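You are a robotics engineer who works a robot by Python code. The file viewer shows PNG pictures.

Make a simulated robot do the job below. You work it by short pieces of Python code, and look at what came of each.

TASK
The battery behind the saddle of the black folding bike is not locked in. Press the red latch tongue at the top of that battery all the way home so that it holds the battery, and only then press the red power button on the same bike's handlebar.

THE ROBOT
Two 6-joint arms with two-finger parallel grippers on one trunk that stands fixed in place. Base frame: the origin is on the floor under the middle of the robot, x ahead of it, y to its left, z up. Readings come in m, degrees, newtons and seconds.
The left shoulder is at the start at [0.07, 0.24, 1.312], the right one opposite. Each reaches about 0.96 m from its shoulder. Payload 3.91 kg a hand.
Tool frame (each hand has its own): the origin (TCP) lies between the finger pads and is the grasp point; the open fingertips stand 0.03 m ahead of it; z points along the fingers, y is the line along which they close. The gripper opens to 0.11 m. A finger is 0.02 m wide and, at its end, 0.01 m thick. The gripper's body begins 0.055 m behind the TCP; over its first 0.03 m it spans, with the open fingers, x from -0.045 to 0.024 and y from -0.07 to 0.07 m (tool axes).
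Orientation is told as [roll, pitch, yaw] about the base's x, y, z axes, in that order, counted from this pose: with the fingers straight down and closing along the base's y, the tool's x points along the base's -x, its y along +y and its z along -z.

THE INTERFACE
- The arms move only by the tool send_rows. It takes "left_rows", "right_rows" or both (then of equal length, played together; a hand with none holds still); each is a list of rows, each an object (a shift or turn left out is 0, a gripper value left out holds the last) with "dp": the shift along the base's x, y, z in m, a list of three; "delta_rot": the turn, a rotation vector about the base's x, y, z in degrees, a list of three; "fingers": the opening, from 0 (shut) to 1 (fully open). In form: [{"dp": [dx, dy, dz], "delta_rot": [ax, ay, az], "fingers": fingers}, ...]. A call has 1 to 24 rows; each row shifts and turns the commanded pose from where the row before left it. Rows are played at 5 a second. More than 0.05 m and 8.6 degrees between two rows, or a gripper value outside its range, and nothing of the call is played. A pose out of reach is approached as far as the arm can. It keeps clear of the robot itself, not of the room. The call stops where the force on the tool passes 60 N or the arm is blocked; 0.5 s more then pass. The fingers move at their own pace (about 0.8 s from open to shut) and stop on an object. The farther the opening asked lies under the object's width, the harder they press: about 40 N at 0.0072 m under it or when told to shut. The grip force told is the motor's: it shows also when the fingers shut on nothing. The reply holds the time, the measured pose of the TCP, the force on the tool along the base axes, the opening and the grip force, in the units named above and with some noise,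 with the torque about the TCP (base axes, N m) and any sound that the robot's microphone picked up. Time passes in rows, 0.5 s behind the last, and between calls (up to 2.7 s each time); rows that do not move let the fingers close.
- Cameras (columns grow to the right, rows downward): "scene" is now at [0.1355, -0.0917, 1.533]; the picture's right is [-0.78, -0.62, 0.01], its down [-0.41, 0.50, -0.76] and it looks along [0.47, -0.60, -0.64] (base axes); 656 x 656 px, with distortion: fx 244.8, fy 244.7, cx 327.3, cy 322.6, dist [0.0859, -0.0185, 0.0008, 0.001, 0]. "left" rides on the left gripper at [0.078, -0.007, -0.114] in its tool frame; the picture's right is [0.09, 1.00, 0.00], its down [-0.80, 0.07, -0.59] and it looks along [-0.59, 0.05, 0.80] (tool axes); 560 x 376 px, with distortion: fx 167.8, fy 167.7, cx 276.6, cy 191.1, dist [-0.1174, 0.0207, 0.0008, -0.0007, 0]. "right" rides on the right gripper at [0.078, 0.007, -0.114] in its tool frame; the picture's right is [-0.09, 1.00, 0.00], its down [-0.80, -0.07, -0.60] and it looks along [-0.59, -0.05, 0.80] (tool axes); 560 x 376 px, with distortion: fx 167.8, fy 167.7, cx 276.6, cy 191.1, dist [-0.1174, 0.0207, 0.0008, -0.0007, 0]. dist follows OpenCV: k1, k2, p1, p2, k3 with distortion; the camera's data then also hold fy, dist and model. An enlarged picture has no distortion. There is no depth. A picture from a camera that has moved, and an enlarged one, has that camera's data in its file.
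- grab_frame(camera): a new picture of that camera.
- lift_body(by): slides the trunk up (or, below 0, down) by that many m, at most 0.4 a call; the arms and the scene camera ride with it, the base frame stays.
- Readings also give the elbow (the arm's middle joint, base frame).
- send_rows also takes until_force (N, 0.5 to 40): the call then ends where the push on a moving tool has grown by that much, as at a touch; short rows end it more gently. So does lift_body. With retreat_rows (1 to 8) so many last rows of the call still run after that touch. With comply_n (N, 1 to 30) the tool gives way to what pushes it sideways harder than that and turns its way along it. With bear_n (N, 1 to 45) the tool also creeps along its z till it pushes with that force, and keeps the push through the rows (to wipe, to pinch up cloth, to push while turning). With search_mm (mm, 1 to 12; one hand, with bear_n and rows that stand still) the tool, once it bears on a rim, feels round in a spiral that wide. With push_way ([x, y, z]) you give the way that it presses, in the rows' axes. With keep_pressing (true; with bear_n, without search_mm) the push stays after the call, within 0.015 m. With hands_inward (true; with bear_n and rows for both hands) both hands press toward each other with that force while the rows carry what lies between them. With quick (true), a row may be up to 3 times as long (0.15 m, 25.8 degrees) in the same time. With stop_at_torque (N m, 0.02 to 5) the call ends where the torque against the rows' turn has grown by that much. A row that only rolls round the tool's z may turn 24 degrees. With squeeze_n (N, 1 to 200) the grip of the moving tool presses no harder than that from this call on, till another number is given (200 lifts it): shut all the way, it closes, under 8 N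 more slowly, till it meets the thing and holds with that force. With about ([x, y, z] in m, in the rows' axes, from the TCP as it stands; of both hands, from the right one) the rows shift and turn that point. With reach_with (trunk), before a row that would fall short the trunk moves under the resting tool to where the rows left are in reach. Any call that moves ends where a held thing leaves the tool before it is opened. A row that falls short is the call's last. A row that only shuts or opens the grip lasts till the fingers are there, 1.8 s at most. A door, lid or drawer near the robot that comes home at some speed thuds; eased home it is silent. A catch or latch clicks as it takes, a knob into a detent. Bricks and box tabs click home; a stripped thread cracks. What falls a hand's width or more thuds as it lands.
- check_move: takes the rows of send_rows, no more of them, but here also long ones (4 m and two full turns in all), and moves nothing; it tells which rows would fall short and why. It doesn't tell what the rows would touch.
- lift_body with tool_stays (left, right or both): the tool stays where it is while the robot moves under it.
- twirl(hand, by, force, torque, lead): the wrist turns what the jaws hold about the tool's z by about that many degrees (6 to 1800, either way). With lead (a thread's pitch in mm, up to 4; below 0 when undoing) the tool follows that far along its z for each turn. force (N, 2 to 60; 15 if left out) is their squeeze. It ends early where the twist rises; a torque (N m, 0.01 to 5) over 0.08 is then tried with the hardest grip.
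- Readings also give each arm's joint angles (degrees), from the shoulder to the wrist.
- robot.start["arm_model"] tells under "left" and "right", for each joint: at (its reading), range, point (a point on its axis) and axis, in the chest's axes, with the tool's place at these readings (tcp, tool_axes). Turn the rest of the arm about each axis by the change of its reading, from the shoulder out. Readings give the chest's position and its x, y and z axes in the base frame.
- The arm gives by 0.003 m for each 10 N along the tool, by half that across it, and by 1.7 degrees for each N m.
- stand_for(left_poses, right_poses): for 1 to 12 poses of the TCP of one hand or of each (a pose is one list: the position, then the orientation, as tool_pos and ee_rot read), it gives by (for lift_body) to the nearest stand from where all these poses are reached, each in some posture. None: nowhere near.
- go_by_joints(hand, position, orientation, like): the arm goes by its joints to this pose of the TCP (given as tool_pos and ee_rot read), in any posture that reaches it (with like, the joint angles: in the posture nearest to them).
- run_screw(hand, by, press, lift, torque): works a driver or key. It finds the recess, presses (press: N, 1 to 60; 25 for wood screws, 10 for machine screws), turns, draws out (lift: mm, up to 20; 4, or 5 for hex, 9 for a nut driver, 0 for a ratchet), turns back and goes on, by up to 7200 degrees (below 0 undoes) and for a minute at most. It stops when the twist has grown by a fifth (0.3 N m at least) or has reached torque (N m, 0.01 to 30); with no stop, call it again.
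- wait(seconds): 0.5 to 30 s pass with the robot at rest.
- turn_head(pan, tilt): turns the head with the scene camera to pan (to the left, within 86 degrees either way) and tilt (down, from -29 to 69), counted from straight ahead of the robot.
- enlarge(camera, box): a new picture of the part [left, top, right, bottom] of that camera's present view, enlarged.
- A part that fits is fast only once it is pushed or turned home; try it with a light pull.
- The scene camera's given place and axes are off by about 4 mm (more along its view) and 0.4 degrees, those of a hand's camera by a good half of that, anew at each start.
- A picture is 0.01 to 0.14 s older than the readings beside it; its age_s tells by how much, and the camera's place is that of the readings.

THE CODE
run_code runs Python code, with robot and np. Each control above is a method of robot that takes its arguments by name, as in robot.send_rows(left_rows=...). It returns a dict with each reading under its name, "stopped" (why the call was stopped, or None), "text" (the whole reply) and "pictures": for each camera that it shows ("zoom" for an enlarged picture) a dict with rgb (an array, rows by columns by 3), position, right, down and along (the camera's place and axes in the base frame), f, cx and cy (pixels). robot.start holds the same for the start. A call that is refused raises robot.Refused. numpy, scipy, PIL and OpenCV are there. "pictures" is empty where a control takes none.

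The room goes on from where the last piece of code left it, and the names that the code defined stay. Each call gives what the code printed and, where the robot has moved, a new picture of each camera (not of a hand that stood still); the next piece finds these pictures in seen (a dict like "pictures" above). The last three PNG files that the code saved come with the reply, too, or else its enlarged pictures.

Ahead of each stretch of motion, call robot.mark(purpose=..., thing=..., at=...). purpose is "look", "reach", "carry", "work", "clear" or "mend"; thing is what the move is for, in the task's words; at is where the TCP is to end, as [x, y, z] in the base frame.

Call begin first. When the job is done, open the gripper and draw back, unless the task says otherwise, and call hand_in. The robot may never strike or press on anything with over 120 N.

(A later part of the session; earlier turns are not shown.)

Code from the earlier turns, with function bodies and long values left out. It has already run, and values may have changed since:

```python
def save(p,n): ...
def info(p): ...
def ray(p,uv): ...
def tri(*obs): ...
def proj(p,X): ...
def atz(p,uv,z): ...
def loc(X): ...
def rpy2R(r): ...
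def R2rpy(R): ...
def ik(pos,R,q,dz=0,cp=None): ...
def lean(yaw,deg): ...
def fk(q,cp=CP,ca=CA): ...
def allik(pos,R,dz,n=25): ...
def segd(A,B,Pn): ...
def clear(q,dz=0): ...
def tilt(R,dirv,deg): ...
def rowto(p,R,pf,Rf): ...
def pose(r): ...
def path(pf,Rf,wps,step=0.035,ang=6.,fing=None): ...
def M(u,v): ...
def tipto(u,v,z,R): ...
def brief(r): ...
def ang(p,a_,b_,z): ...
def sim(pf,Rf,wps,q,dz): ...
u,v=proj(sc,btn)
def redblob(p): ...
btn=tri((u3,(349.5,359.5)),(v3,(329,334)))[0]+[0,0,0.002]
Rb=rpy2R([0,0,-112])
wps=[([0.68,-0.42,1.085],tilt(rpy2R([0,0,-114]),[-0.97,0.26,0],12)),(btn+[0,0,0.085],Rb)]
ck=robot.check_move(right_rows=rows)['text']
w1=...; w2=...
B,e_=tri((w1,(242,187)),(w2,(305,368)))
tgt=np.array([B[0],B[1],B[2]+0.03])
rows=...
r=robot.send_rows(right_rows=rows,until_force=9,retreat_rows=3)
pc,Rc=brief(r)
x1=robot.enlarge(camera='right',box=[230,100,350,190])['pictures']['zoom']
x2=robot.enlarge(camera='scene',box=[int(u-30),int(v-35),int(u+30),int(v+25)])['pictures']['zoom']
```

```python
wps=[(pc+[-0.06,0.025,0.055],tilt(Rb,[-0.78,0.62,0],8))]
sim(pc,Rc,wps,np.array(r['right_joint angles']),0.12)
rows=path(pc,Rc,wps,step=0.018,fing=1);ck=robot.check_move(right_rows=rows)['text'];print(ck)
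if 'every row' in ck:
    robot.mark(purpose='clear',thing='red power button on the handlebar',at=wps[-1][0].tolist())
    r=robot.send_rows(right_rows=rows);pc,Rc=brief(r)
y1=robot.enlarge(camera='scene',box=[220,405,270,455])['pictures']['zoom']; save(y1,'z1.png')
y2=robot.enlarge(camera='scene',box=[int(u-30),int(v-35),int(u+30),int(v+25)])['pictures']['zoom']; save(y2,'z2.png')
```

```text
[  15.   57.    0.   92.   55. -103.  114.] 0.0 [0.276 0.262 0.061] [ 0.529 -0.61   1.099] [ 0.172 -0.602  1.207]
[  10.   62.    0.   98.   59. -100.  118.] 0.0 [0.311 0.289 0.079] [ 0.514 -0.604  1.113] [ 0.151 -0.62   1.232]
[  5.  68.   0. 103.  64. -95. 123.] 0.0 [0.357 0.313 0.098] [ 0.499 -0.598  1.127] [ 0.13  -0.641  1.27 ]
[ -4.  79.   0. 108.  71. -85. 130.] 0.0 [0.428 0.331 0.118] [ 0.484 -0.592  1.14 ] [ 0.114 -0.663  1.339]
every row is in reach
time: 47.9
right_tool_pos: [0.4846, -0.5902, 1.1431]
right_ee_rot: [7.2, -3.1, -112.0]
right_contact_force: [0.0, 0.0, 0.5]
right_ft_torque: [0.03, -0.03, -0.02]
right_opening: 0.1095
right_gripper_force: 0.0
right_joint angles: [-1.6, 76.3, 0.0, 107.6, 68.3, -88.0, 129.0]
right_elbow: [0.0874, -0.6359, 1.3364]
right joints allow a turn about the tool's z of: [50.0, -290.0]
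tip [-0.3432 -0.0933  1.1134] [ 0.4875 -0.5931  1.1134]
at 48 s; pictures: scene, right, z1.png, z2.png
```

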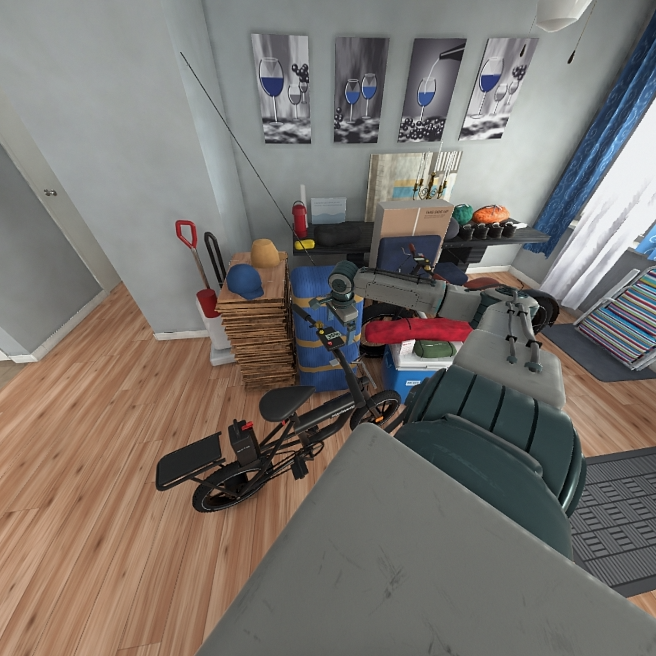

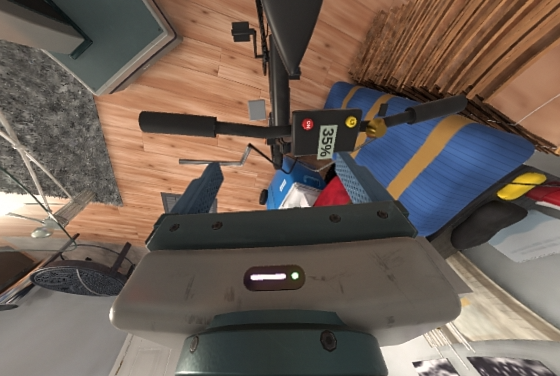

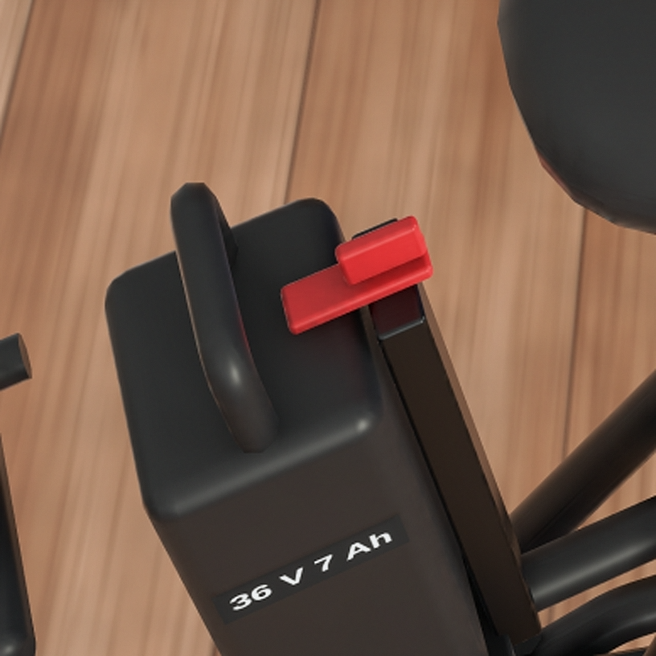

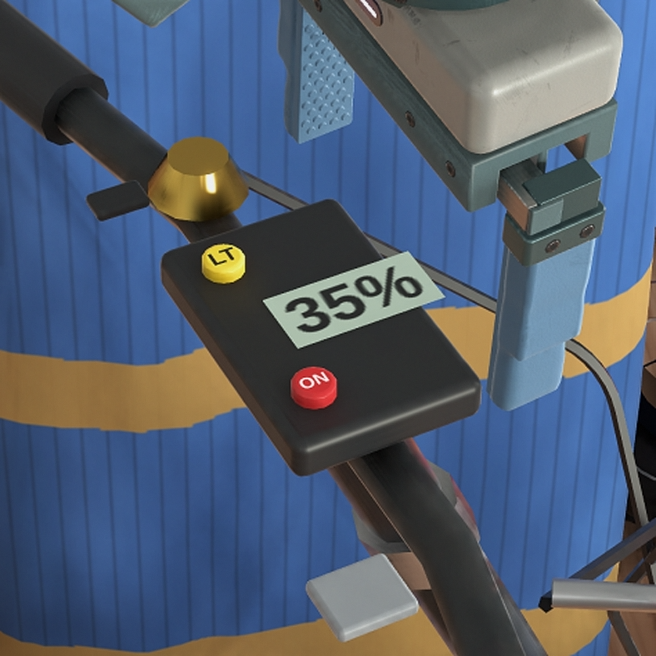

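Request:
hand_in()

```text
Handed in.
```

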